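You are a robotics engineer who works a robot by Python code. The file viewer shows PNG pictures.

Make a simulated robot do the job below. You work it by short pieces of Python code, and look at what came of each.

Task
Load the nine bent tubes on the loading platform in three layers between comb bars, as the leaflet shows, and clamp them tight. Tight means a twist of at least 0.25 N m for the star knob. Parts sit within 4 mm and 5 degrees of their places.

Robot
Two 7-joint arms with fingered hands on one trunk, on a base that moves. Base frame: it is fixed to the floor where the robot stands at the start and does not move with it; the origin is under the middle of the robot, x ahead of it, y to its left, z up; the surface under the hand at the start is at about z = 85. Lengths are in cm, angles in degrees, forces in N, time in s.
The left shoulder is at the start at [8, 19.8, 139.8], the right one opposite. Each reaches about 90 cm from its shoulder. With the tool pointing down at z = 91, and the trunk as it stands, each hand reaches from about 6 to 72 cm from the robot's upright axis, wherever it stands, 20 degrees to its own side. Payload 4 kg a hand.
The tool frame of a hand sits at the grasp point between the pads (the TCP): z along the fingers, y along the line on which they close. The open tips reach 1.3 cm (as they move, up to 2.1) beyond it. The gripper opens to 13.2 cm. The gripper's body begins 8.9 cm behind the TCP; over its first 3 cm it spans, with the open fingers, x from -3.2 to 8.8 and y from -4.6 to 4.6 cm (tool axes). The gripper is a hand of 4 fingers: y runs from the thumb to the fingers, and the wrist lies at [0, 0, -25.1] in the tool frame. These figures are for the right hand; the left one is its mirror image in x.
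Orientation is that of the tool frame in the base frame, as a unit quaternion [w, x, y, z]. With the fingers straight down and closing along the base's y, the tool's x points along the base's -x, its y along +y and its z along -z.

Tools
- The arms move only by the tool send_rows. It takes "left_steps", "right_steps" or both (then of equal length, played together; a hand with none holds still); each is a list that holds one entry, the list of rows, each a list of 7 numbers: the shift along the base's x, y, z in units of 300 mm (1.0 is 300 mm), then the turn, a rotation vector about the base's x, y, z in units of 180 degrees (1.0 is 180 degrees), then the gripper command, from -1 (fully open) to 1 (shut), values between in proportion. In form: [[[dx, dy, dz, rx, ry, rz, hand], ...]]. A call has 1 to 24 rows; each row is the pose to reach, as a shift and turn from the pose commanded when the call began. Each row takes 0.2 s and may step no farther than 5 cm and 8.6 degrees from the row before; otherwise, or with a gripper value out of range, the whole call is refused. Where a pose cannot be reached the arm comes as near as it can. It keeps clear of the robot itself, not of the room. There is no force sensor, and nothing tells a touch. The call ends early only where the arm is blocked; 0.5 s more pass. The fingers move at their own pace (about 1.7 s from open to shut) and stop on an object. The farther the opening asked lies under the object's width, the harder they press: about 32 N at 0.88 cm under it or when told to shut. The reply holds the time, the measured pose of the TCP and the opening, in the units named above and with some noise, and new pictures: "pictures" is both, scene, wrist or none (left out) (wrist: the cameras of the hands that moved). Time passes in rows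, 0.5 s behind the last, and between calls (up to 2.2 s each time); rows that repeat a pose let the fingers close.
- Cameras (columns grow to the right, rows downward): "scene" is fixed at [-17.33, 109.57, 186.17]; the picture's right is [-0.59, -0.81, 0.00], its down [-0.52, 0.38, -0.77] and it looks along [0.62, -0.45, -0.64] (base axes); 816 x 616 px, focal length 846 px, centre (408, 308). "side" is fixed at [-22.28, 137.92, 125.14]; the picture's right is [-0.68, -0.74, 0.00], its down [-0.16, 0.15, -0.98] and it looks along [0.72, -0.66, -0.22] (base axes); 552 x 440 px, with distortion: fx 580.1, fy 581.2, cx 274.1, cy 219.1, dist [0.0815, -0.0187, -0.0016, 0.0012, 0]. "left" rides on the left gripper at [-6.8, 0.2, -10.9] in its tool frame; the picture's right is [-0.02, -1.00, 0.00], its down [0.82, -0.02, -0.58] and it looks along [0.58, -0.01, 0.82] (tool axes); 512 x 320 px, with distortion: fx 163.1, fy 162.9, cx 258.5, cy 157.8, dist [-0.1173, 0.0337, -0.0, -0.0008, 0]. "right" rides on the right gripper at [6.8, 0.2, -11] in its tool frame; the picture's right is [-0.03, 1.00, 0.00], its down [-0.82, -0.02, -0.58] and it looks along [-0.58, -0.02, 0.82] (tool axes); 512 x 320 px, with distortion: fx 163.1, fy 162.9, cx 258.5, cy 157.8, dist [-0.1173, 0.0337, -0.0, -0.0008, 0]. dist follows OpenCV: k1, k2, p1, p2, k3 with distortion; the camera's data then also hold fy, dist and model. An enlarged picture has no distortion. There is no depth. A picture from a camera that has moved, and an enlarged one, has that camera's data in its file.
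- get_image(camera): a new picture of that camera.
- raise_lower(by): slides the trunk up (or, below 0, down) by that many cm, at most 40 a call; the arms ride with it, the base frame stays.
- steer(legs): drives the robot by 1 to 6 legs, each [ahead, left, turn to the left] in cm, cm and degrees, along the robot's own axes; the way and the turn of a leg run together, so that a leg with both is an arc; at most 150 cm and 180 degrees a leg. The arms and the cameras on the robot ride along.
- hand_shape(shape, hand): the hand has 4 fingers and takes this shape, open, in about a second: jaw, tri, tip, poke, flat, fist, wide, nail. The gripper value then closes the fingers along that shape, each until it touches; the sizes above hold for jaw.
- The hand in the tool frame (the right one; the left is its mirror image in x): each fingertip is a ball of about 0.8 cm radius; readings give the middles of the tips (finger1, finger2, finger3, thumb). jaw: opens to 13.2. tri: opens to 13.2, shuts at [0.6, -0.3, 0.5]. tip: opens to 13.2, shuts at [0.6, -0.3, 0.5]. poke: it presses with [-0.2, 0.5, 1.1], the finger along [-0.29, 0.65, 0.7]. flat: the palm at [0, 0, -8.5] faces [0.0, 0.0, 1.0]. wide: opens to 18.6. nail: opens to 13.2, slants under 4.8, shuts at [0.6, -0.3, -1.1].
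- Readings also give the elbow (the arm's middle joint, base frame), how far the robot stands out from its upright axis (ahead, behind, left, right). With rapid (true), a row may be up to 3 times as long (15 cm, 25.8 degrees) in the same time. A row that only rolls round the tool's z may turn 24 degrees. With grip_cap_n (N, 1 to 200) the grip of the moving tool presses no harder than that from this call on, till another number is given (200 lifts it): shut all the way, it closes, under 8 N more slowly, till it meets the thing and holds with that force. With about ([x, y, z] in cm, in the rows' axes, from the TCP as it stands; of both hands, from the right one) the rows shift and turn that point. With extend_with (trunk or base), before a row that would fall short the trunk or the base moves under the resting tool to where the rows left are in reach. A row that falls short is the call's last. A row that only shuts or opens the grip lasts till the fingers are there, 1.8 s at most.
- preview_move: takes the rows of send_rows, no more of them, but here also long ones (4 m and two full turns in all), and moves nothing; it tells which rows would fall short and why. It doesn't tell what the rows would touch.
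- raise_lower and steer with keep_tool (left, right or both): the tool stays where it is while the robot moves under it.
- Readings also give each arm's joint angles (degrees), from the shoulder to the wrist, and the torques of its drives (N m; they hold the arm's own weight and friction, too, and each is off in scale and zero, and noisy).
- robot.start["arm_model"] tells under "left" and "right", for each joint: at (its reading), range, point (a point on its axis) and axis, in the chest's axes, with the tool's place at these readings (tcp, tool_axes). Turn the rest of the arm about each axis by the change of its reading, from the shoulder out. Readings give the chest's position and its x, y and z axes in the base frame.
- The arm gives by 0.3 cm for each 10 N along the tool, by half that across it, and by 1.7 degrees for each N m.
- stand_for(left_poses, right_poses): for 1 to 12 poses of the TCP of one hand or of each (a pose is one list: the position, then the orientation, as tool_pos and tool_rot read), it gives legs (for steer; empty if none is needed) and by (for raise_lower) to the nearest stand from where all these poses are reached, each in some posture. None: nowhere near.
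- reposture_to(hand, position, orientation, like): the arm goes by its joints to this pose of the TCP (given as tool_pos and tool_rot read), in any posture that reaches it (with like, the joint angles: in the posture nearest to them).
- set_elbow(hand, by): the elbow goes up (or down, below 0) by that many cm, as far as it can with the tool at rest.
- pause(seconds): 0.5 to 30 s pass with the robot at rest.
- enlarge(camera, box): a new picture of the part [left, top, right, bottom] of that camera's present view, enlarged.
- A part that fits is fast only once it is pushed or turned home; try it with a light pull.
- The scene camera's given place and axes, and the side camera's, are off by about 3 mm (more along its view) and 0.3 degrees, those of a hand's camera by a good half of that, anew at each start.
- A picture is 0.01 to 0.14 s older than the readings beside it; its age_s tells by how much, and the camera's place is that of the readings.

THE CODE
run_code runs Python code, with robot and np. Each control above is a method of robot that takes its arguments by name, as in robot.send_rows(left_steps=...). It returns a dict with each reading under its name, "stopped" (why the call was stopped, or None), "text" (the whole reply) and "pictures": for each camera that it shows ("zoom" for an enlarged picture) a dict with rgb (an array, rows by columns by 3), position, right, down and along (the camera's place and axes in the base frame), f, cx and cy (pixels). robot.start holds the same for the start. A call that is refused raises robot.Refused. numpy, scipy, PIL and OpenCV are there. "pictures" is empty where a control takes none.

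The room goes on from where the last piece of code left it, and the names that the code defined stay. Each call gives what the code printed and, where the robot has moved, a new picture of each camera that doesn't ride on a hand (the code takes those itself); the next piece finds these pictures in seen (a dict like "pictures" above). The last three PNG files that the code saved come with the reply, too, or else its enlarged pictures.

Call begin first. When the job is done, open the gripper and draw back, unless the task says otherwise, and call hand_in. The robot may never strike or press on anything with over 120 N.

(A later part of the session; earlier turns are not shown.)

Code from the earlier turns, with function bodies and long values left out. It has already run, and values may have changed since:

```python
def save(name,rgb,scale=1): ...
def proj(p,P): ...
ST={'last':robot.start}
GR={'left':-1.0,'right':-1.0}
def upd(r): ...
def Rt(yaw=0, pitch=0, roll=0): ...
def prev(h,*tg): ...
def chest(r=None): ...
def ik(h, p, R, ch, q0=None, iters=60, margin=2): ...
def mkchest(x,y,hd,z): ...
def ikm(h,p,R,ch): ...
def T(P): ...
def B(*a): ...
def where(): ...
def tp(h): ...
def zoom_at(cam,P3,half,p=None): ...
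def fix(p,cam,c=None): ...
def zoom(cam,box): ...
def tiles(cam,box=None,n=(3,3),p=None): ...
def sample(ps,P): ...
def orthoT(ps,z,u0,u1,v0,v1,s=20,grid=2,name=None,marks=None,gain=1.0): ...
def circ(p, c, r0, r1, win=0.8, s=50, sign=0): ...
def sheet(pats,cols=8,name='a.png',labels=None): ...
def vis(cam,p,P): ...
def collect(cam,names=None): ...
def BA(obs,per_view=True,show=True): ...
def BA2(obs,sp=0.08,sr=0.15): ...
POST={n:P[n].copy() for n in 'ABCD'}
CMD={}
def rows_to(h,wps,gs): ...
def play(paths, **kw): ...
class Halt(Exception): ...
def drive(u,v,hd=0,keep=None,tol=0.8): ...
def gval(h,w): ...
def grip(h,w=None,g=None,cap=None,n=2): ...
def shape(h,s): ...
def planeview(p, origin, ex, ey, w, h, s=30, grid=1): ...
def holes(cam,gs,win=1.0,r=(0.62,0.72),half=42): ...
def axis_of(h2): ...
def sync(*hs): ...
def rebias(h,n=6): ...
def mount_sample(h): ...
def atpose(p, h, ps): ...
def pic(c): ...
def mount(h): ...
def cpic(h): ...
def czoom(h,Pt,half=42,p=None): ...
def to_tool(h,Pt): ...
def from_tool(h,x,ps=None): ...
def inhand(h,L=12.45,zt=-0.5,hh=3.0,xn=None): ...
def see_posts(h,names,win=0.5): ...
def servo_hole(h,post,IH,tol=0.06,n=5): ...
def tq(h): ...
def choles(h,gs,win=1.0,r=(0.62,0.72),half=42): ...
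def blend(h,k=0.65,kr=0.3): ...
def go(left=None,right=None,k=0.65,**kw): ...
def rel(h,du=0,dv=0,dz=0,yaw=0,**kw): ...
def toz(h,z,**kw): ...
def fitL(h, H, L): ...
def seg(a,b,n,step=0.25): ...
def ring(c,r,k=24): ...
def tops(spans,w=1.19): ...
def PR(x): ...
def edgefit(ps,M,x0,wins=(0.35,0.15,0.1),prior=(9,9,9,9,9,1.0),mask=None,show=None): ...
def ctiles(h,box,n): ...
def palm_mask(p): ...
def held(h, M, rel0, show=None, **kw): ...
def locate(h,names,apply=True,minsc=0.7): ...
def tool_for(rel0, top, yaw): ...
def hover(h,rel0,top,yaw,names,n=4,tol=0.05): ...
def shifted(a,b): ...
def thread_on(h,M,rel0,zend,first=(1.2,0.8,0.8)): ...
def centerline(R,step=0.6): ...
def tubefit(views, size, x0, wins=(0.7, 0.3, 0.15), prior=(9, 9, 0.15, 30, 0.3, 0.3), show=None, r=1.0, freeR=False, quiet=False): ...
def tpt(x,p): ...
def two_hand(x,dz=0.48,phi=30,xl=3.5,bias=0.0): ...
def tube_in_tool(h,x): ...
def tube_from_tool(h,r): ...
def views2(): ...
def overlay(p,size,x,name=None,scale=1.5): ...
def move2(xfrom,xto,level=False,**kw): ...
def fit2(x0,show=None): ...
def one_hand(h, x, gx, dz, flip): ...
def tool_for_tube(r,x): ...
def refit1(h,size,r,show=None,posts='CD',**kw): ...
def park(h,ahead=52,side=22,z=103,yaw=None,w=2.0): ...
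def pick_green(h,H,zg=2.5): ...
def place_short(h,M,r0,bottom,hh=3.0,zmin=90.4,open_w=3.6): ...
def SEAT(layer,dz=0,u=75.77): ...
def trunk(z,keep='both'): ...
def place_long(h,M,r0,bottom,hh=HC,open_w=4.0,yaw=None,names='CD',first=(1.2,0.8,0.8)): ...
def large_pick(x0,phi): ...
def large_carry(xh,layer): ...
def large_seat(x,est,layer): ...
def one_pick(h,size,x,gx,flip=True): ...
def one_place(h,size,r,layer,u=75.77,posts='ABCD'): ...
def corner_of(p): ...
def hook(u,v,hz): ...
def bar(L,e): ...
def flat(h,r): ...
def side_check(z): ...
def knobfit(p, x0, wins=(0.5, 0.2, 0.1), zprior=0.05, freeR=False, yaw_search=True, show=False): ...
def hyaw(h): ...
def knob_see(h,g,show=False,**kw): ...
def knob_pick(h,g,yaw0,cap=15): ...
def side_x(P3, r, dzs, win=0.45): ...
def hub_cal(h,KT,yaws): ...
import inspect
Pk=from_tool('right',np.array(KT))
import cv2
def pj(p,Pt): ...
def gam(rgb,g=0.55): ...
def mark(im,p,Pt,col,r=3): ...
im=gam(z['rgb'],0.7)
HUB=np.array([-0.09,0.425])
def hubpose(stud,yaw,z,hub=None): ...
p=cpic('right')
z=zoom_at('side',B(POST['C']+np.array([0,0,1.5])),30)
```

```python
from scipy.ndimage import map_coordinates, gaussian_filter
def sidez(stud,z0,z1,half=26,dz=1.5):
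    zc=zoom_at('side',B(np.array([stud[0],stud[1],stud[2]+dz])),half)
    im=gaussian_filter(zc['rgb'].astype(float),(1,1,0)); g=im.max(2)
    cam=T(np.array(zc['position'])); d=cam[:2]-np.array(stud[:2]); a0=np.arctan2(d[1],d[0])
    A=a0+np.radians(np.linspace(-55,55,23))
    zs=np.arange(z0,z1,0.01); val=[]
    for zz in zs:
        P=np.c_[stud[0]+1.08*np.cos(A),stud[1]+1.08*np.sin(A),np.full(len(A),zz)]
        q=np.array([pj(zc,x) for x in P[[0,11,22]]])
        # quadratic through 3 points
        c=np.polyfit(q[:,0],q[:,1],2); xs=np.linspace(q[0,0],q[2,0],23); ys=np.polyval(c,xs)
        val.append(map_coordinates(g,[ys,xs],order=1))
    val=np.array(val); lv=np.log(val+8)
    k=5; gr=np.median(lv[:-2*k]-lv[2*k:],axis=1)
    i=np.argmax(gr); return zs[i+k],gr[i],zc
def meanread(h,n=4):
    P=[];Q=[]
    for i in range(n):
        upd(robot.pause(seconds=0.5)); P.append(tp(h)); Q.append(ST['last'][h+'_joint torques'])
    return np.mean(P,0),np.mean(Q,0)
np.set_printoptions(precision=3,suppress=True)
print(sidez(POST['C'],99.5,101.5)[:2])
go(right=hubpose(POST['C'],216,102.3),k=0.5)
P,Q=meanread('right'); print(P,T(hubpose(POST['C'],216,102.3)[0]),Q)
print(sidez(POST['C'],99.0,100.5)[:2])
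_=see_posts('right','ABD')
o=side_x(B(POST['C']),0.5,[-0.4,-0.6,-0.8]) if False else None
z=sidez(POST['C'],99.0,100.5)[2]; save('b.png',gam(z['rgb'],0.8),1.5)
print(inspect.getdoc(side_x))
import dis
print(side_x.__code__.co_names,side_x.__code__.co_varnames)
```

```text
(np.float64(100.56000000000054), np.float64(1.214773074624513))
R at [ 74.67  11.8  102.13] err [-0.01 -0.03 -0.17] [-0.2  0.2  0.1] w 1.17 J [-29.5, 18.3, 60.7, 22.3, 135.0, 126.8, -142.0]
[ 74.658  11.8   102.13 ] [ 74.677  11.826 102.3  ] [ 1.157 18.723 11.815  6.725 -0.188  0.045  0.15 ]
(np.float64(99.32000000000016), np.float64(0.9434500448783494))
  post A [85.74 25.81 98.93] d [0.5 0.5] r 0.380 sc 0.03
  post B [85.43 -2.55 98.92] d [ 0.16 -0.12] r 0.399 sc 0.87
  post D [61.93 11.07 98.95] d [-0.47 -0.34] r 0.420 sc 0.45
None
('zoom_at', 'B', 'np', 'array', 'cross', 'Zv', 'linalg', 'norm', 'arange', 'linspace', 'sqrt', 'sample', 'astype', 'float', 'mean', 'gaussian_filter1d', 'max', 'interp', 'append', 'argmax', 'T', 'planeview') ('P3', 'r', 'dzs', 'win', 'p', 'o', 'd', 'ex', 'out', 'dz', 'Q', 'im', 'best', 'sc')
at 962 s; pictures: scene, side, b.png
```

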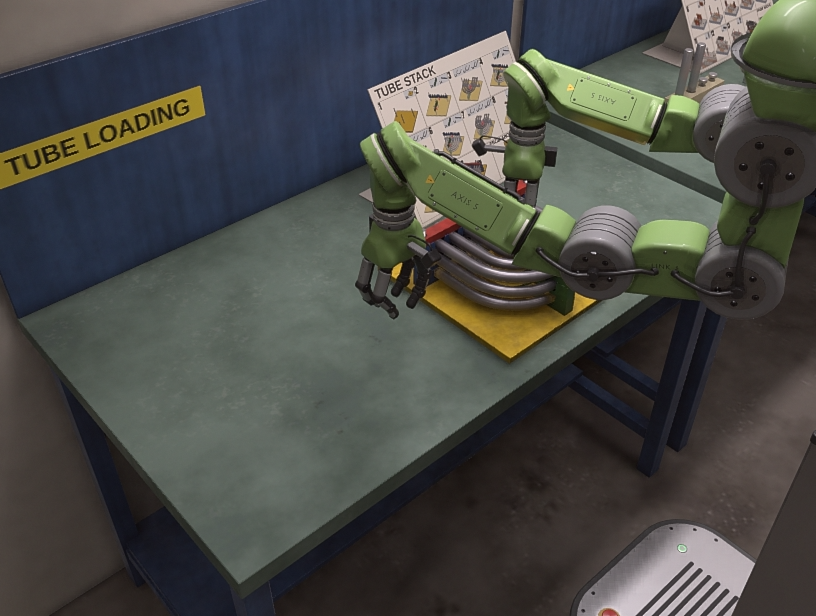

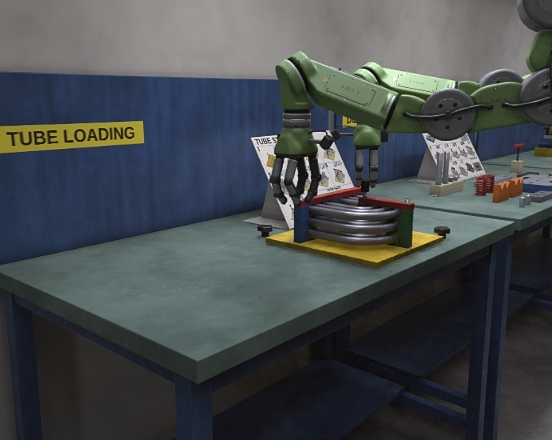

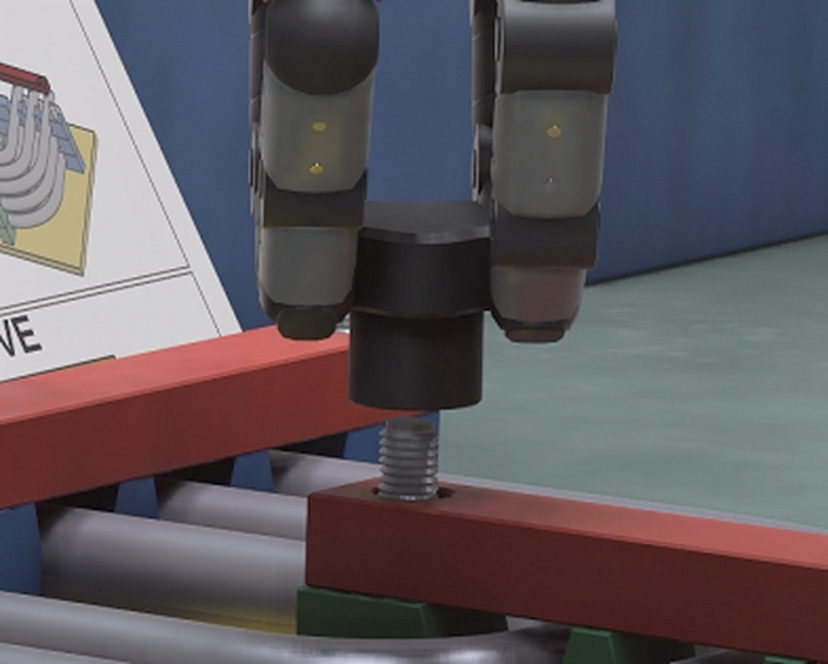

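```python
AX=POST['C'][:2]+np.array([0.07,0.06])
for zt in [102.0,101.8,101.6,101.4]:
    go(right=hubpose(AX,216,zt),k=0,quiet=True)
    P,Q=meanread('right',2); hz,g_,z=sidez(POST['C'],98.0,99.8)
    print(zt,P,Q,'hub z %.2f (%.2f)'%(hz,g_),ST['last']['right_gripper_width'])
save('b.png',gam(z['rgb'],0.8),1.5)
```

```text
102.0 [ 74.676  11.979 101.825] [ 1.06  18.81  11.78   6.725 -0.2    0.04   0.15 ] hub z 99.06 (0.67) 1.16
101.8 [ 74.574  11.969 101.68 ] [ 1.07  18.73  11.82   6.71  -0.19   0.04   0.145] hub z 98.87 (0.82) 1.18
101.6 [ 74.523  11.959 101.44 ] [ 1.19  18.75  11.805  6.785 -0.2    0.05   0.155] hub z 98.58 (0.76) 1.18
101.4 [ 74.512  11.895 101.27 ] [ 0.74  20.42  12.545  7.55  -0.025 -0.315  0.13 ] hub z 98.51 (0.75) 1.22
at 970 s; pictures: scene, side, b.png
```

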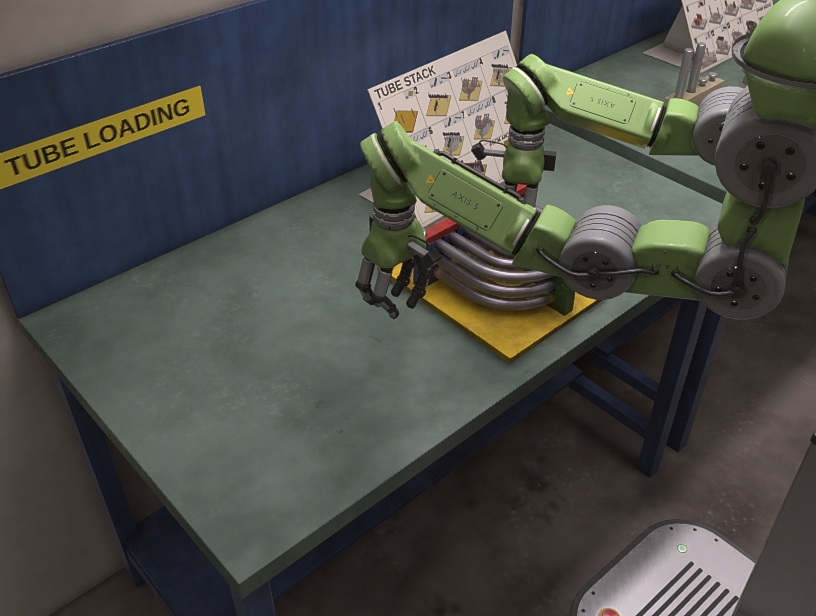

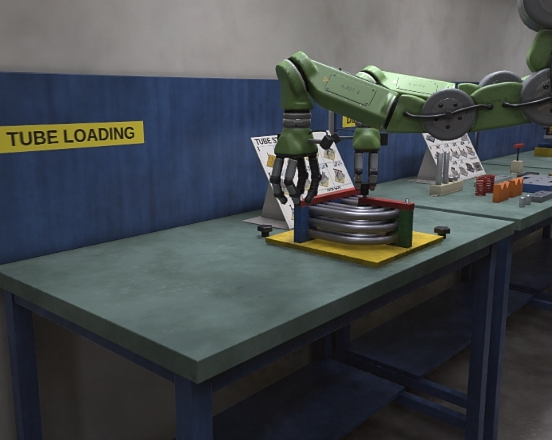

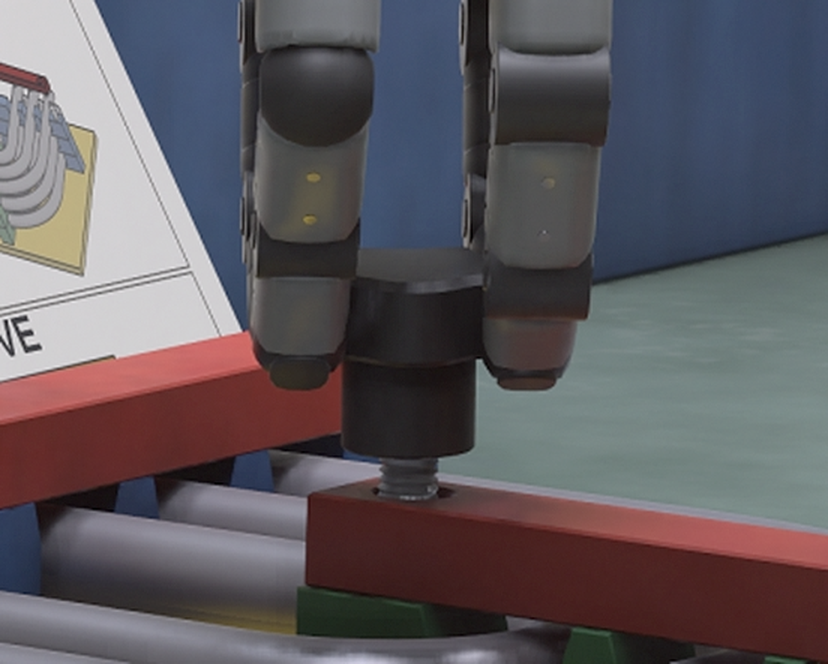

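```python
from scipy.spatial.transform import Rotation as Rot
AM=robot.start['arm_model']
print(type(AM['right']), AM['right'].keys() if hasattr(AM['right'],'keys') else AM['right'])
print(AM['right'])
```

```text
<class 'dict'> dict_keys(['at', 'range', 'point', 'axis', 'slides', 'tcp', 'tool_axes'])
{'at': [-12.42, 55.32, -14.23, 77.21, 105.16, 164.55, 27.6], 'range': [[-107.0, 107.0], [-66.0, 124.0], [-26.0, 95.0], [2.0, 147.0], [-164.0, 164.0], [-164.0, 164.0], [-172.0, 172.0]], 'point': [[7.61, -19.85, 10.03], [7.63, -19.85, 0.02], [21.15, -16.87, -9.5], [34.6, -13.9, -19.75], [44.66, -11.69, -18.26], [62.48, -7.77, -8.38], [62.51, -7.76, -15.38]], 'axis': [[0.0026, 0.0007, -1.0], [0.2151, -0.9766, -0.0001], [0.2151, -0.9766, -0.0001], [0.2151, -0.9766, -0.0001], [0.8586, 0.1891, 0.4765], [0.7696, 0.4015, -0.4965], [0.0044, 0.0009, -1.0]], 'slides': [False, False, False, False, False, False, False], 'tcp': [62.59, -7.74, -33.51], 'tool_axes': [[-1.0, 0.0001, -0.0044], [0.0001, 1.0, 0.0009], [0.0044, 0.0009, -1.0]]}
at 970 s; pictures: none, as the robot has not moved
```

```python
def jac(h,r=None):
    r=r or ST['last']; m=AM[h]; q=np.radians(np.array(r[h+'_joint angles'])-np.array(m['at']))
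    pts=np.array(m['point'],float); axs=np.array(m['axis'],float); tcp=np.array(m['tcp'],float)
    for i in range(7):
        Ri=Rot.from_rotvec(axs[i]/np.linalg.norm(axs[i])*q[i])
        for j in range(i+1,7):
            pts[j]=pts[i]+Ri.apply(pts[j]-pts[i]); axs[j]=Ri.apply(axs[j])
        tcp=pts[i]+Ri.apply(tcp-pts[i])
    C=np.array(r['chest axes']).T; c0=np.array(r['chest position'])
    M=Rot.from_euler('z',-5.75,degrees=True).as_matrix()@C
    J=np.zeros((6,7))
    for i in range(7):
        J[:3,i]=M@np.cross(axs[i],(tcp+np.array([0,0,-2.5])-pts[i])/100); J[3:,i]=M@axs[i]
    return J,C@tcp+c0
def force(h,dq):
    J,_=jac(h); W=np.array([1,1,1,1,2,3,0.0])
    A=J[:3].T*W[:,None]
    f,res,_,_=np.linalg.lstsq(A,np.array(dq)*W,rcond=None)
    return f, np.array(dq)-J[:3].T@f   # force the hand exerts (table frame)
J,t=jac('right'); print(t,ST['last']['right_tool_pos']); print(J)
Q0=np.array([1.11,18.76,11.80,6.74,-0.197,0.043,0.15])
print(force('right',np.array([0.74,20.42,12.545,7.55,-0.025,-0.315,0.13])-Q0))
```

```text
[ 72.853  19.207 101.438] [72.95, 19.3, 101.27]
[[ 0.258  0.364  0.225  0.224 -0.132 -0.231 -0.   ]
 [-0.465  0.202  0.124  0.124  0.238  0.062  0.   ]
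 [ 0.     0.532  0.479  0.307  0.     0.     0.   ]
 [ 0.     0.484  0.484  0.484  0.86   0.224  0.001]
 [-0.    -0.875 -0.875 -0.875  0.476  0.838  0.002]
 [-1.     0.     0.     0.     0.183 -0.498 -1.   ]]
(array([2.148, 1.992, 0.471]), array([ 0.003,  0.226, -0.211, -0.063, -0.019,  0.015, -0.02 ]))
at 970 s; pictures: none, as the robot has not moved
```

```python
AX=POST['C'][:2]+np.array([0.03,0.02])
for zt in [101.3,101.15,101.0,100.85]:
    go(right=hubpose(AX,216,zt),k=0,quiet=True)
    P,Q=meanread('right',2); hz,g_,z=sidez(POST['C'],97.6,99.0)
    f,res=force('right',Q-Q0)
    print(zt,P,Q,'hub z %.2f (%.2f)'%(hz,g_),ST['last']['right_gripper_width'],'F',f)
    if f[2]<-3: break
save('b.png',gam(z['rgb'],0.8),1.5)
```

```text
101.3 [ 74.564  11.92  101.115] [ 1.71  19.275 12.33   7.345 -0.4   -0.365  0.145] hub z 98.34 (1.14) 1.2 F [ 1.709 -0.136  0.176]
101.15 [ 74.56  11.93 101.09] [ 1.31  19.215 11.91   7.1   -0.28  -0.51   0.125] hub z 98.34 (1.16) 1.2 F [ 2.679  1.094 -1.343]
101.0 [ 74.588  11.807 101.02 ] [ 1.605 17.115 10.63   6.055 -0.365 -0.215  0.16 ] hub z 98.34 (1.20) 1.25 F [ 0.968 -0.385 -3.175]
at 976 s; pictures: scene, side, b.png
```

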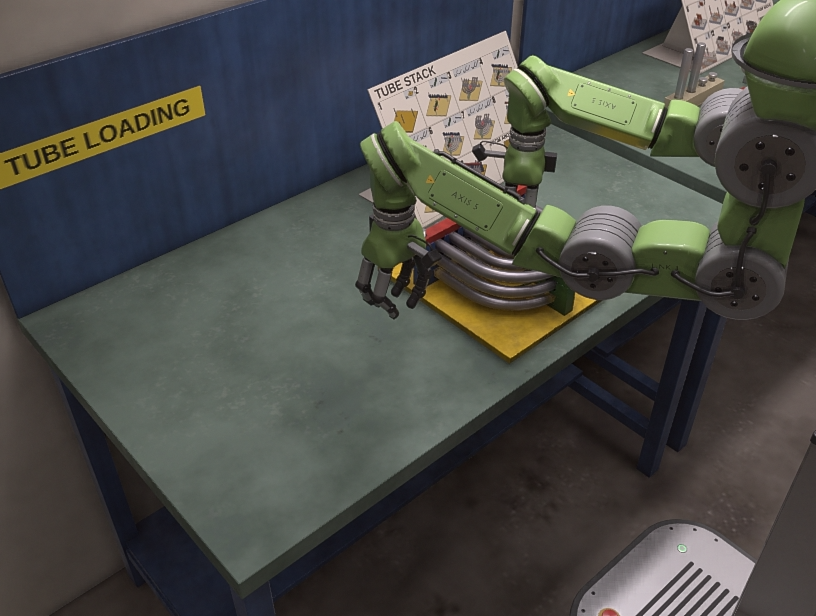

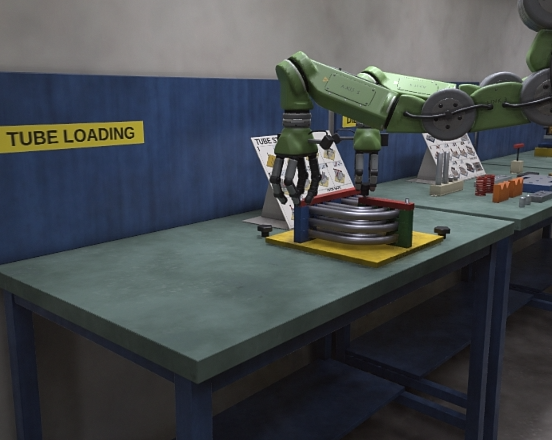

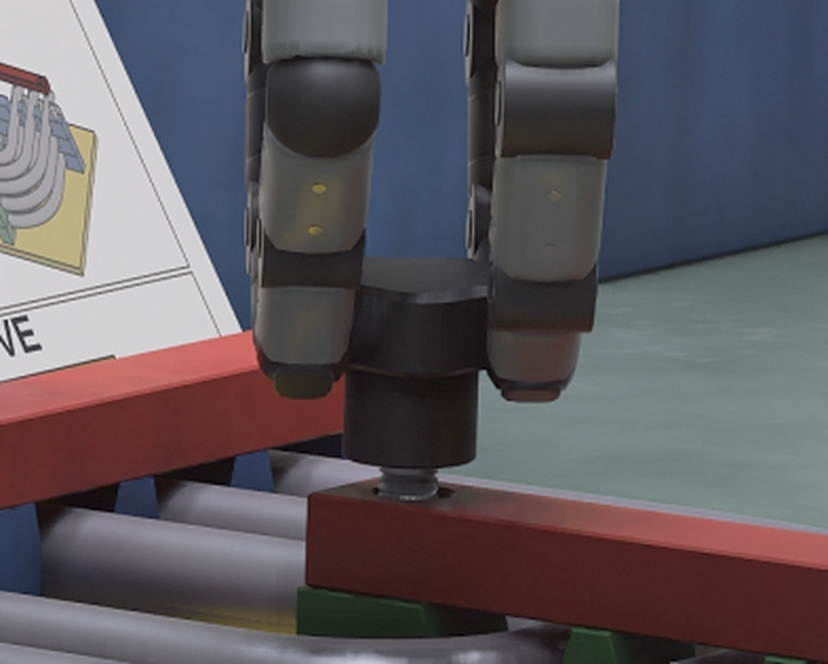

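```python
def turn(h,ax,y0,y1,z0,z1,hub=None,g=None,da=8.0,hold=0):
    n=max(1,int(np.ceil(abs(y1-y0)/da-1e-6))); g=GR[h] if g is None else g
    rows=[hubpose(ax,y0+(y1-y0)*(i+1)/n,z0+(z1-z0)*(i+1)/n,hub)+(g,) for i in range(n)]
    rows+= [rows[-1]]*hold
    return play({h:rows})
print(GR)
Y=216; Z=101.0
for i in range(4):
    turn('right',AX,Y,Y-72,Z,Z-0.03); Y-=72; Z-=0.03
    Q=np.array(ST['last']['right_joint torques']); hz,g_,z=sidez(POST['C'],97.6,99.0)
    f,res=force('right',Q-Q0)
    print(Y,tp('right'),hyaw('right'),Q,'hub z %.2f (%.2f)'%(hz,g_),ST['last']['right_gripper_width'],'F',f,ST['last']['right_joint angles'][6])
    if abs(Q[6]-0.15)>0.3: break
save('b.png',gam(z['rgb'],0.8),1.5)
```

```text
{'left': 0.696969696969697, 'right': 1}
144 [ 75.081  11.807 101.11 ] 144.0 [ 1.59 17.11  9.79  5.47 -0.38  0.03  0.19] hub z 98.32 (1.17) 1.25 F [-0.128 -0.904 -3.293] -73.2
72 [ 75.331  11.3   101.1  ] 72.0 [ 0.43 15.13  8.16  3.91 -0.02  0.96  0.16] hub z 98.28 (1.31) 1.21 F [-4.537 -1.198 -4.393] -6.5
0 [ 74.824  10.858 100.92 ] 0.0 [ 0.4  15.58  8.62  5.01  0.15  0.62  0.19] hub z 98.26 (1.30) 1.2 F [-2.453  0.329 -4.931] 60.2
-72 [ 74.375  11.285 100.97 ] -72.0 [-0.86 18.83  9.1   5.77  0.64  0.32  0.18] hub z 98.24 (1.23) 1.22 F [ 3.193  6.168 -6.657] 128.6
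at 985 s; pictures: scene, side, b.png
```

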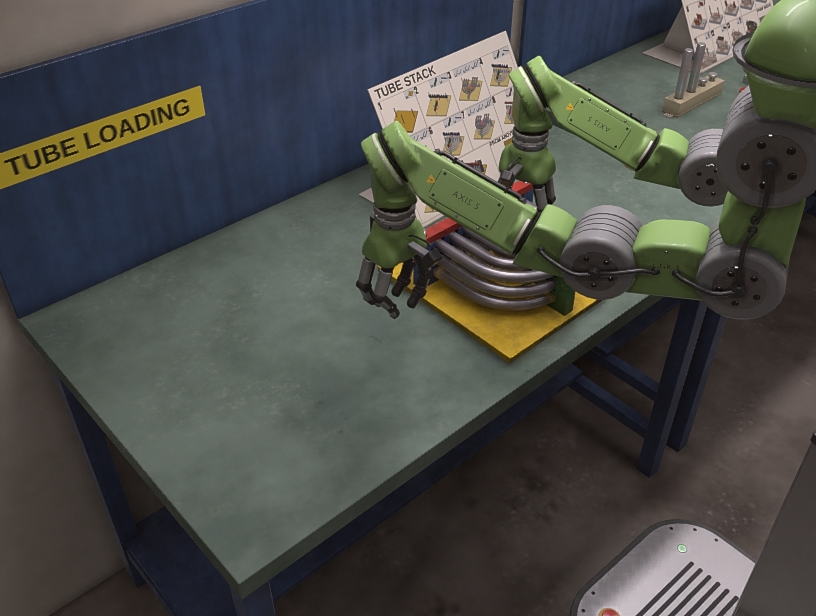

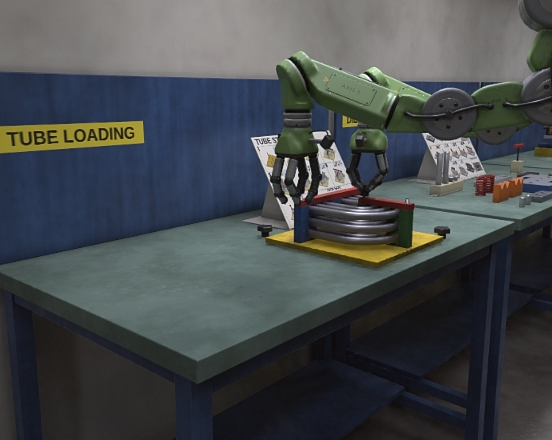

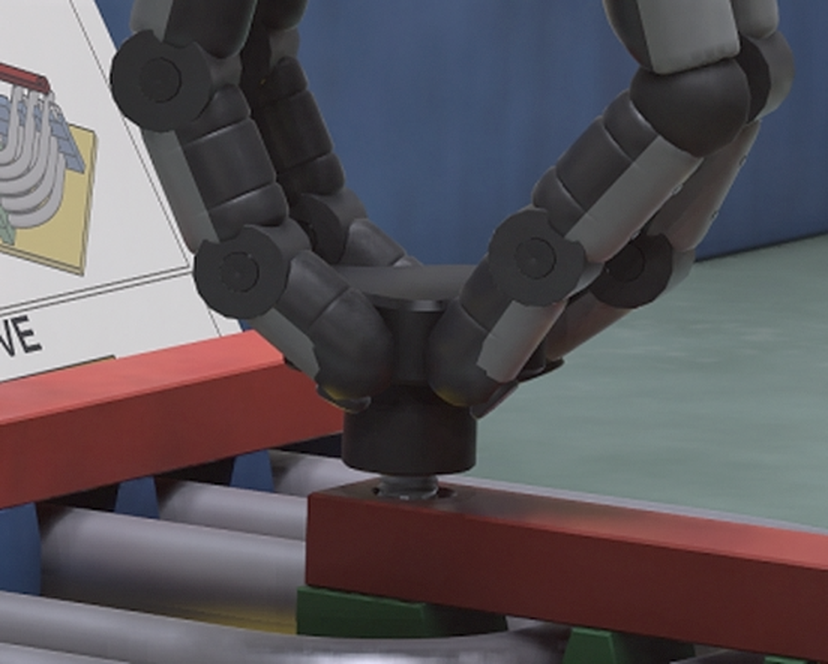

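```python
Qa=np.array(ST['last']['right_joint torques'])
turn('right',AX,Y,Y,Z,Z+0.55)
Q=np.array(ST['last']['right_joint torques']); hz,g_,z=sidez(POST['C'],97.6,99.0)
print('pull',tp('right'),'hub z %.2f'%hz,force('right',Q-Qa)[0])
turn('right',AX,Y,Y,Z+0.55,Z+0.2); Z+=0.2
grip('right',w=6.5)
H0=np.zeros(2)
go(right=hubpose(AX,Y,Z,H0),k=0,quiet=True)
print(ST['last']['right_fingertips'],ST['last']['right_gripper_width'])
hz,g_,z=sidez(POST['C'],97.6,99.0); print('hub z %.2f'%hz)
save('b.png',gam(z['rgb'],0.8),1.5)
kk=knob_see('right',[POST['C'][0],POST['C'][1],hz+3.0,0],show=True,yaw_search=True) 
print(kk)
```

```text
pull [ 74.361  11.247 101.   ] hub z 98.24 [-3.13  -2.666  8.986]
[[1.85, 4.06, 0.44], [-1.78, 4.06, 0.46], [-1.82, -4.01, 0.56], [1.88, -3.97, 0.52]] 6.5
hub z 98.24
  knob [ 74.93  11.52 101.39  56.2 ] inliers 84
(array([ 74.933,  11.52 , 101.39 ,  56.201]), array([[[ 0,  0,  0],
        [ 0,  0,  0],
        [ 0,  0,  0],
        ...,
        [ 0,  0,  0],
        [ 0,  0,  0],
        [ 0,  0,  0]],

       [[ 0,  0,  0],
        [ 0,  0,  0],
        [ 0,  0,  0],
        ...,
        [ 0,  0,  0],
        [ 0,  0,  0],
        [ 0,  0,  0]],

       [[ 0,  0,  0],
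        [ 0,  0,  0],
        [ 0,  0,  0],
        ...,
        [ 0,  0,  0],
        [ 0,  0,  0],
        [ 0,  0,  0]],

       ...,

       [[ 0,  0,  0],
        [ 0,  0,  0],
        [ 0,  0,  0],
        ...,
        [88, 85, 90],
        [90, 87, 91],
        [91, 88, 93]],

       [[ 0,  0,  0],
        [ 0,  0,  0],
        [ 0,  0,  0],
        ...,
        [88, 85, 90],
        [88, 85, 90],
        [88, 85, 90]],

       [[ 0,  0,  0],
        [ 0,  0,  0],
        [ 0,  0,  0],
        ...,
        [87, 84, 90],
        [87, 84, 90],
        [85, 82, 88]]], shape=(360, 360, 3), dtype=uint8))
at 990 s; pictures: scene, side, b.png
```

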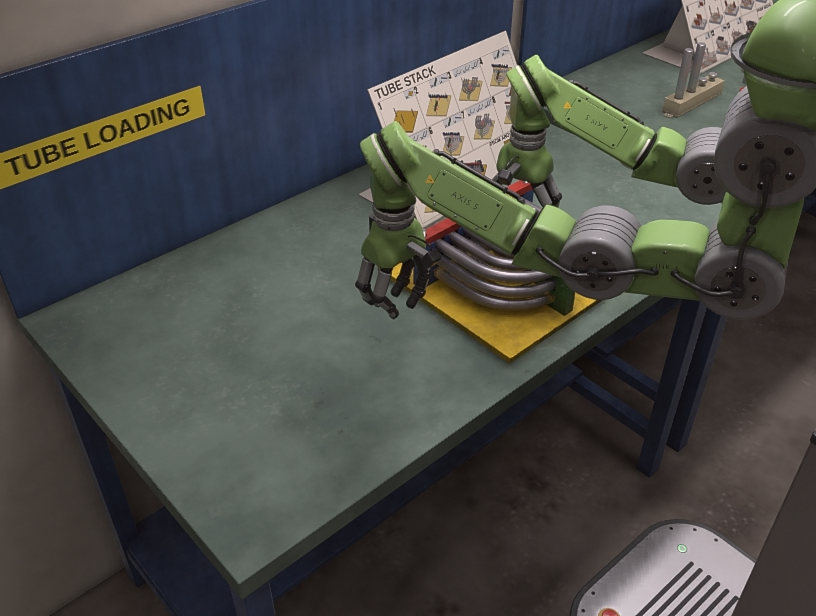

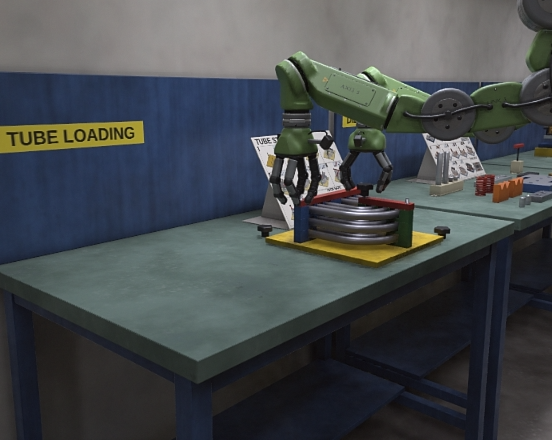

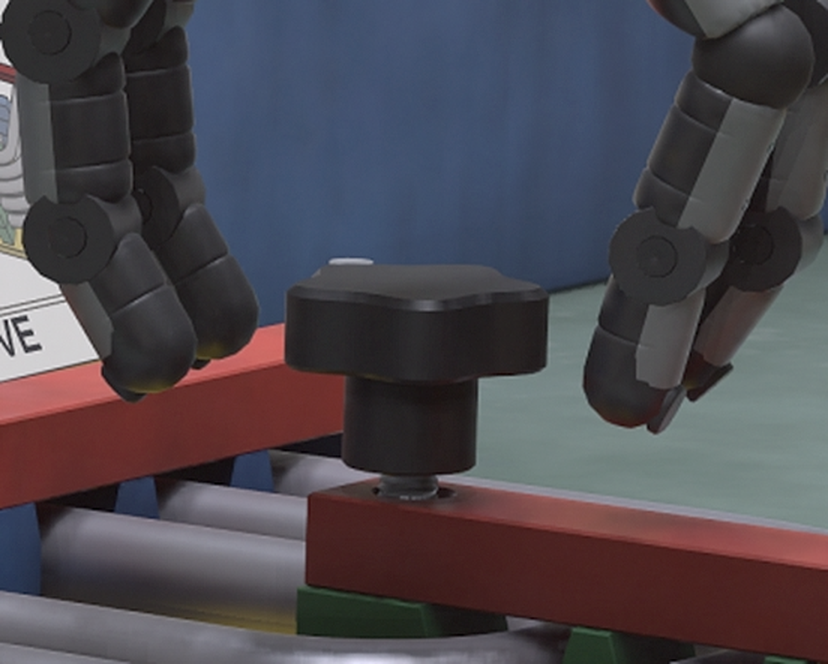

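```python
def j7(h='right'): return ST['last'][h+'_joint angles'][6]
def t7(h='right'): return ST['last'][h+'_joint torques'][6]
def back(h,ax,y0,y1,z):
    y=y0
    while y<y1-1e-6:
        yn=min(y1,y+144); turn(h,ax,y,yn,z,z,H0,da=23.9); y=yn
    return y
def rundown(h,name,ax,Y,Z,yhi=216,ylo=-72,zstop=97.78,cap=15,maxn=8,pitch=0.14,chunk=72):
    # hand open at yaw Y, height Z
    st=POST[name]
    for n in range(maxn):
        hz=sidez(st,97.45,98.7)[0]
        if hz<zstop: break
        Y=back(h,ax,Y,yhi,Z)
        Zn=hz+2.88; turn(h,ax,Y,Y,Z,Zn,H0); Z=Zn
        grip(h,g=1,cap=cap); w0=ST['last'][h+'_gripper_width']; log=[round(t7(h),2)]
        hit=False
        while Y>ylo+1e-6:
            c=min(chunk,Y-ylo)
            turn(h,ax,Y,Y-c,Z,Z-pitch*c/360,H0,da=18); Y-=c; Z-=pitch*c/360
            hz=sidez(st,97.45,98.7)[0]; log.append((round(t7(h),2),round(hz,2),ST['last'][h+'_gripper_width']))
            if hz<zstop or abs(t7(h)-log[0])>0.2: hit=True; break
        print('stroke',n,'w',w0,log,'TCP',tp(h),'J7',j7(h))
        if hit: return Y,Z,True
        grip(h,w=6.0)
    return Y,Z,False
Y,Z,held=rundown('right','C',AX,Y,Z,maxn=2)
hz,g_,z=sidez(POST['C'],97.45,98.7); save('b.png',gam(z['rgb'],0.8),1.5); print(hz,Y,Z,held)
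```

```text
stroke 0 w 1.61 [0.13, (0.16, np.float64(98.21), 1.55), (0.23, np.float64(98.16), 1.55), (0.17, np.float64(98.13), 1.6), (0.18, np.float64(98.11), 1.61)] TCP [ 74.809  11.201 100.76 ] J7 128.3
stroke 1 w 1.77 [0.16, (0.22, np.float64(98.08), 1.74), (0.2, np.float64(98.04), 1.73), (0.21, np.float64(98.01), 1.71), (0.23, np.float64(97.97), 1.71)] TCP [ 74.822  11.23  100.76 ] J7 130.1
97.97000000000027 -72 100.86800000000031 False
at 1017 s; pictures: scene, side, b.png
```

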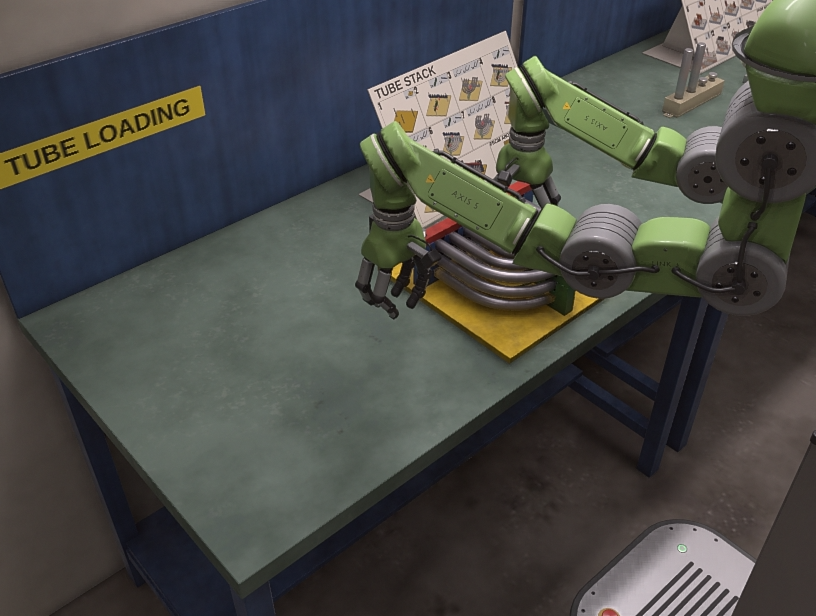

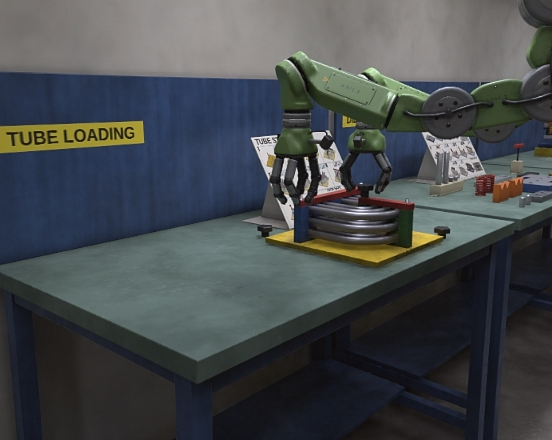

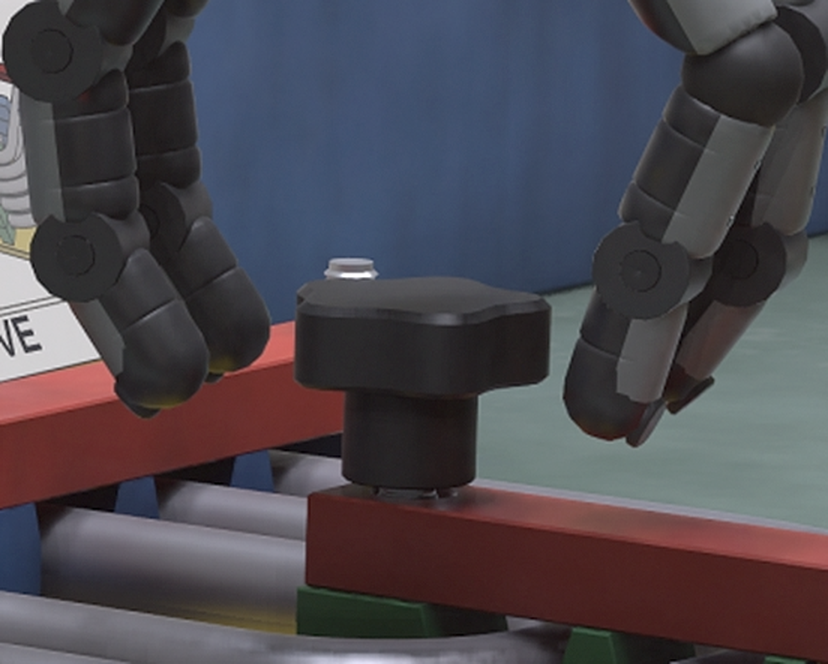

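```python
Y,Z,held=rundown('right','C',AX,Y,Z,maxn=3,zstop=97.73,pitch=0.17)
hz,g_,z=sidez(POST['C'],97.45,98.7); save('b.png',gam(z['rgb'],0.7),1.5); print(hz,g_,Y,Z,held)
```

```text
stroke 0 w 1.77 [0.19, (0.19, np.float64(97.96), 1.75), (0.21, np.float64(97.92), 1.74), (0.2, np.float64(97.89), 1.75), (0.19, np.float64(97.84), 1.72)] TCP [ 74.78   11.315 100.52 ] J7 130.7
stroke 1 w 1.98 [0.12, (0.16, np.float64(97.82), 1.86), (0.18, np.float64(97.78), 1.86), (0.21, np.float64(97.73), 1.88), (0.2, np.float64(97.74), 1.98)] TCP [ 74.822  11.13  100.33 ] J7 132.6
stroke 2 w 1.92 [0.14, (0.31, np.float64(97.72), 1.92)] TCP [ 74.724  11.562 100.42 ] J7 -74.9
97.72000000000014 0.46342997055320545 144 100.58600000000014 True
at 1051 s; pictures: scene, side, b.png
```

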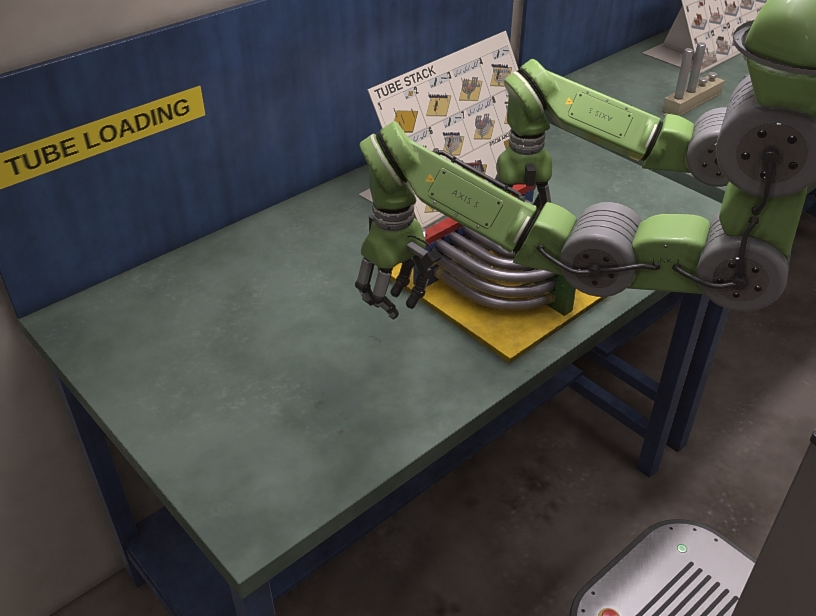

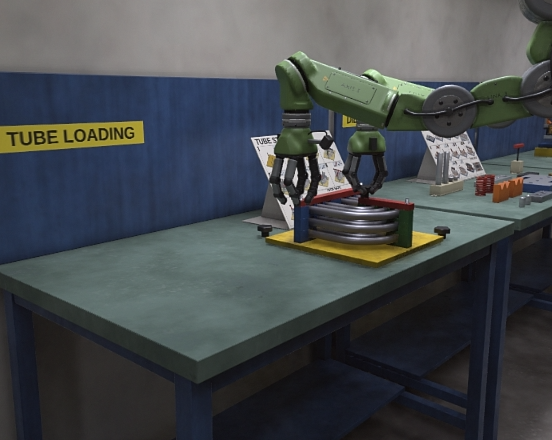

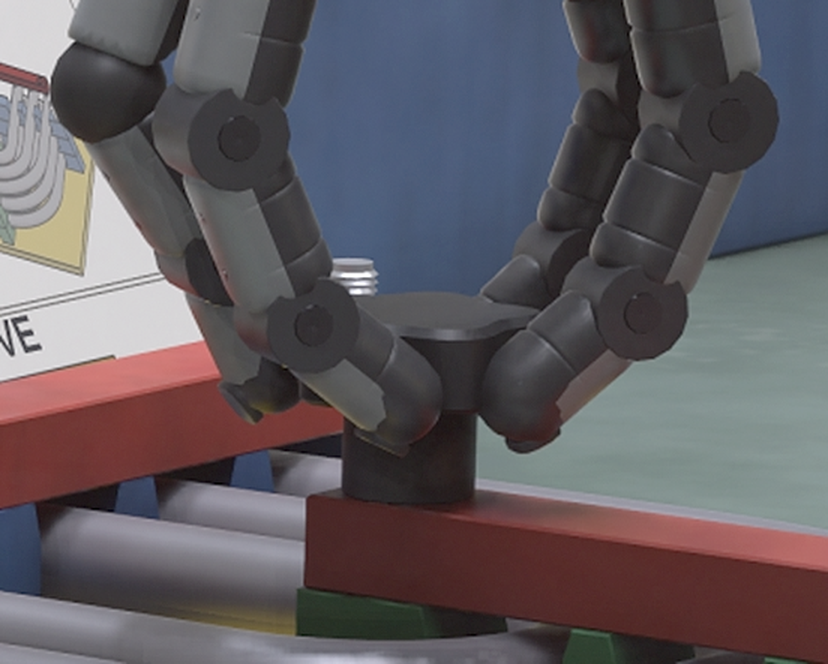

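```python
def tq7(h='right',n=3):
    v=[t7(h)]
    for i in range(n-1): upd(robot.pause(seconds=0.5)); v.append(t7(h))
    return np.mean(v)
print('now',tq7())
for i in range(3):
    turn('right',AX,Y,Y-6,Z,Z,H0); Y-=6
    t=tq7(); print(Y,hyaw('right'),round(t,3),ST['last']['right_gripper_width'])
    if t>0.42: break
grip('right',w=6.0); print('open',tq7())
hz,g_,z=sidez(POST['C'],97.45,98.7); print(hz)
z=zoom_at('side',B(np.array([68.6,11.4,97.5])),60); save('b.png',gam(z['rgb'],0.7),1.5)
```

```text
now 0.32666666666666666
138 138.00000000000003 0.38 1.92
132 132.0 0.373 1.9
126 126.0 0.393 1.9
open 0.14
97.72000000000014
at 1059 s; pictures: scene, side, b.png
```

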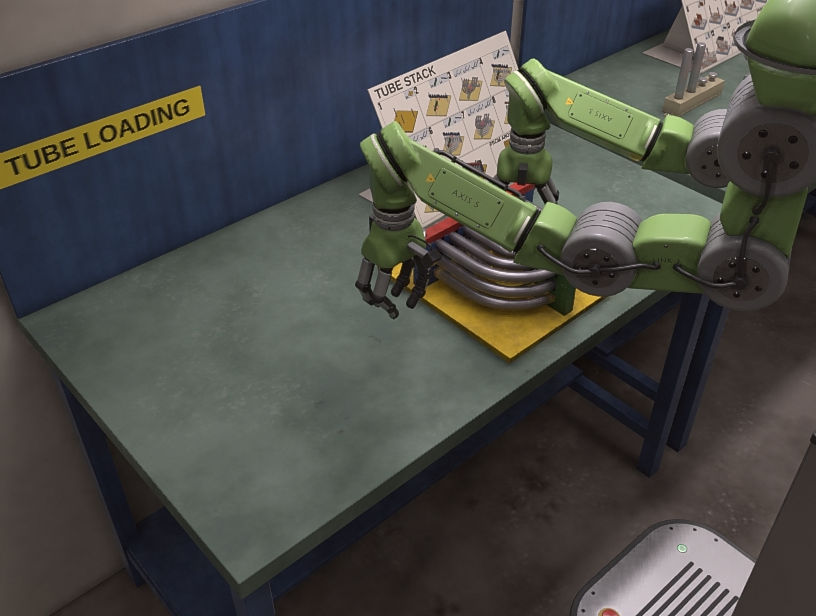

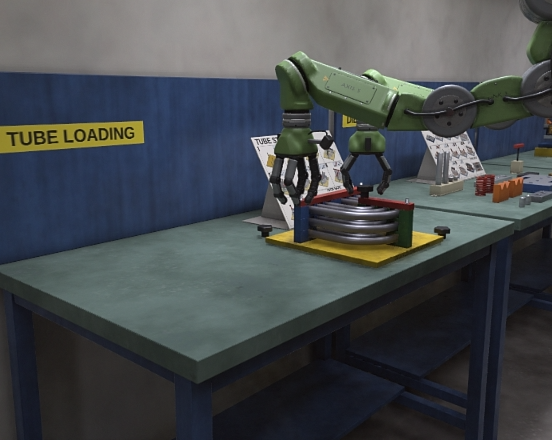

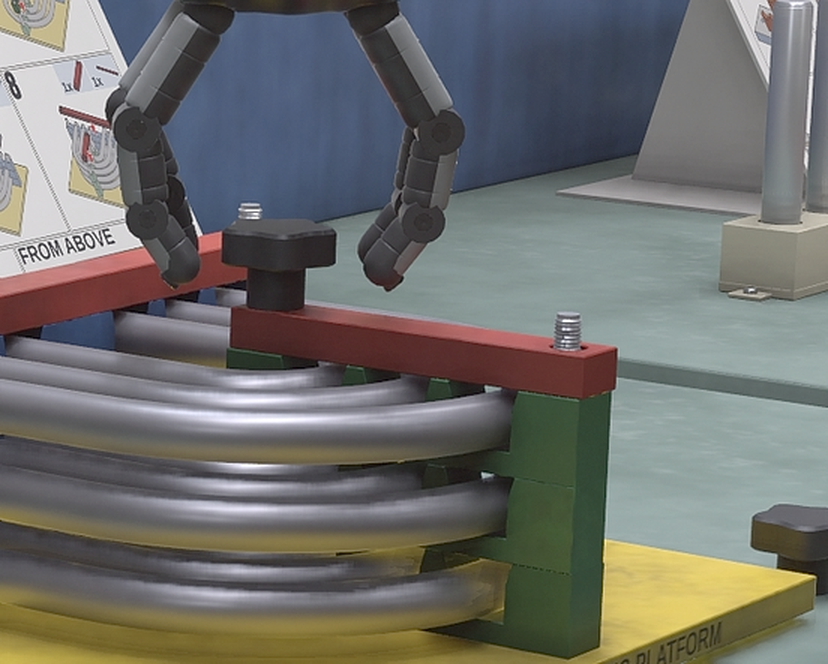

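```python
AXC=AX.copy()
toz('right',106)
drive(15.5,5.8)
print(where())
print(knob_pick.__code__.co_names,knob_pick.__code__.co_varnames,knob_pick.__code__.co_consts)
go(right=(B(np.array([64,-10.5,104.])),Rt(90)))
go(right=(B(np.array([62.5,-9.5,94.])),Rt(90)))
kk=knob_see('right',[62.5,-9.5,87.8,0],show=True,yaw_search=True)
save('a.png',kk[1]); p=cpic('right'); save('b.png',p['rgb'],2)
```

```text
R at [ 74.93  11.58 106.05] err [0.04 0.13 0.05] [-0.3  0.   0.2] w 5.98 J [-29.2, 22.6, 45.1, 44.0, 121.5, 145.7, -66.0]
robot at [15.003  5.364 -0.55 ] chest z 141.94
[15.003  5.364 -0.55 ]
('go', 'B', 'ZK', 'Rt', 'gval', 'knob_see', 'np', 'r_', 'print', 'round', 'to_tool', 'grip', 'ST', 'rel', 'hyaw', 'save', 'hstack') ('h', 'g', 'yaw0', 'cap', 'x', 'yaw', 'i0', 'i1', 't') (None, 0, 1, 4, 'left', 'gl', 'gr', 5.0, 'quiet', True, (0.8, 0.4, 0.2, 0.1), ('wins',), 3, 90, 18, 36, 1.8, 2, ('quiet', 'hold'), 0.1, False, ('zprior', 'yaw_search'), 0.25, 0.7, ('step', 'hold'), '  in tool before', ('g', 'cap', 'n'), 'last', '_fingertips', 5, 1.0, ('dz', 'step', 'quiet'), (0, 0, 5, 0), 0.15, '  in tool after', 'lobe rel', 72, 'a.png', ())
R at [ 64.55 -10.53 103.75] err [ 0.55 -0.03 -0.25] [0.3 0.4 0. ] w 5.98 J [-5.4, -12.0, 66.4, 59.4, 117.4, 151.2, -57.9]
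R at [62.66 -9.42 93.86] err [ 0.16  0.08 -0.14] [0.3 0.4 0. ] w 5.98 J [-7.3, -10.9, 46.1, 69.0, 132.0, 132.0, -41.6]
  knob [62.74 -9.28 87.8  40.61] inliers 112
at 1066 s; pictures: scene, side, a.png, b.png
```

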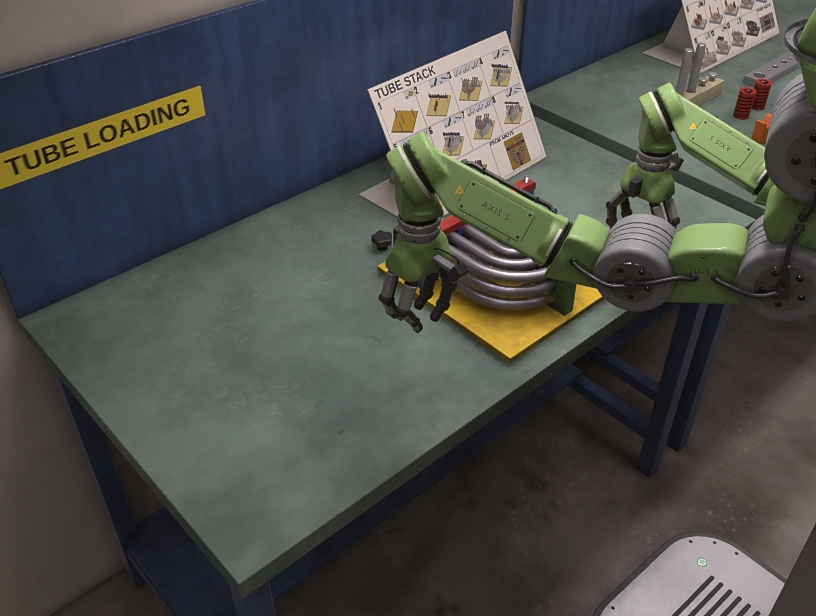

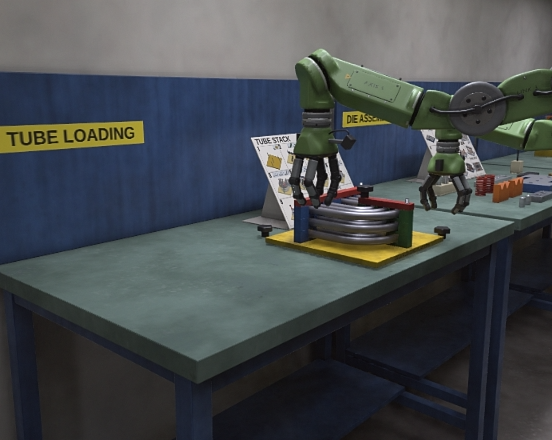

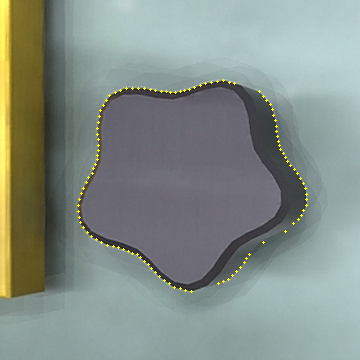

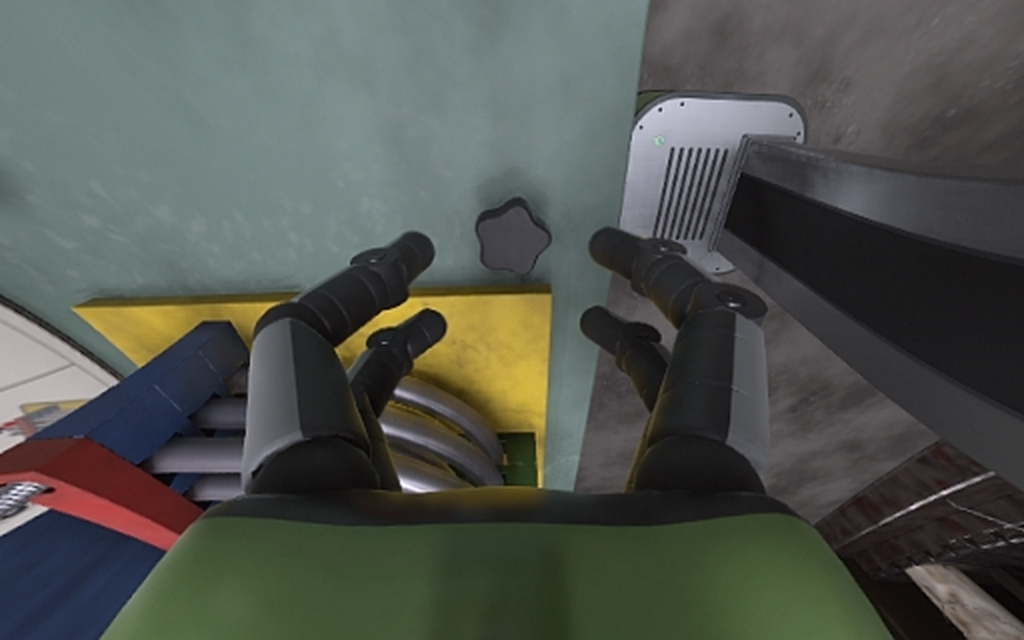

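```python
KT,KY=knob_pick('right',[62.74,-9.28],90)
print(KT,KY,ST['last']['right_gripper_width'],hyaw('right'),j7())
toz('right',105.5)
z=zoom_at('side',B(tp('right')+np.array([0,0,-0.5])),25); save('b.png',gam(z['rgb'],0.7),1.3)
```

```text
knob [62.69 -9.29 87.77 40.69] inliers 108
  knob [62.74 -9.27 87.84 40.71] inliers 100
R at [62.95 -9.46 87.65] err [ 0.2  -0.19  0.06] [0.  0.  0.1] w 4.93 J [-7.3, -7.0, 35.9, 66.5, 140.8, 117.0, -37.2]
  knob [62.79 -9.14 87.86 40.61] inliers 100
  in tool before [-0.26  0.06 -0.22]
[1.05] [[1.79, 1.49, 0.5], [-1.81, 1.96, 0.51], [-1.73, -2.15, 0.46], [1.87, -0.73, 0.52]]
[[1.75, 1.24, 0.39], [-1.84, 1.92, 0.5], [-1.73, -2.15, 0.46], [2.01, -0.41, 0.35]]
  knob [62.76 -9.05 92.89 47.51] inliers 60
  in tool after [-0.37  0.04 -0.34] lobe rel 24.8
[-0.367  0.04  -0.335] 24.76789167816886 1.04 94.74636528648286 -43.9
R at [ 62.9   -9.53 105.64] err [ 0.07 -0.12  0.14] [-0.  -0.2 -0.1] w 1.05 J [-7.3, -18.2, 75.0, 58.2, 115.1, 153.5, -62.8]
at 1075 s; pictures: scene, side, a.png, b.png
```

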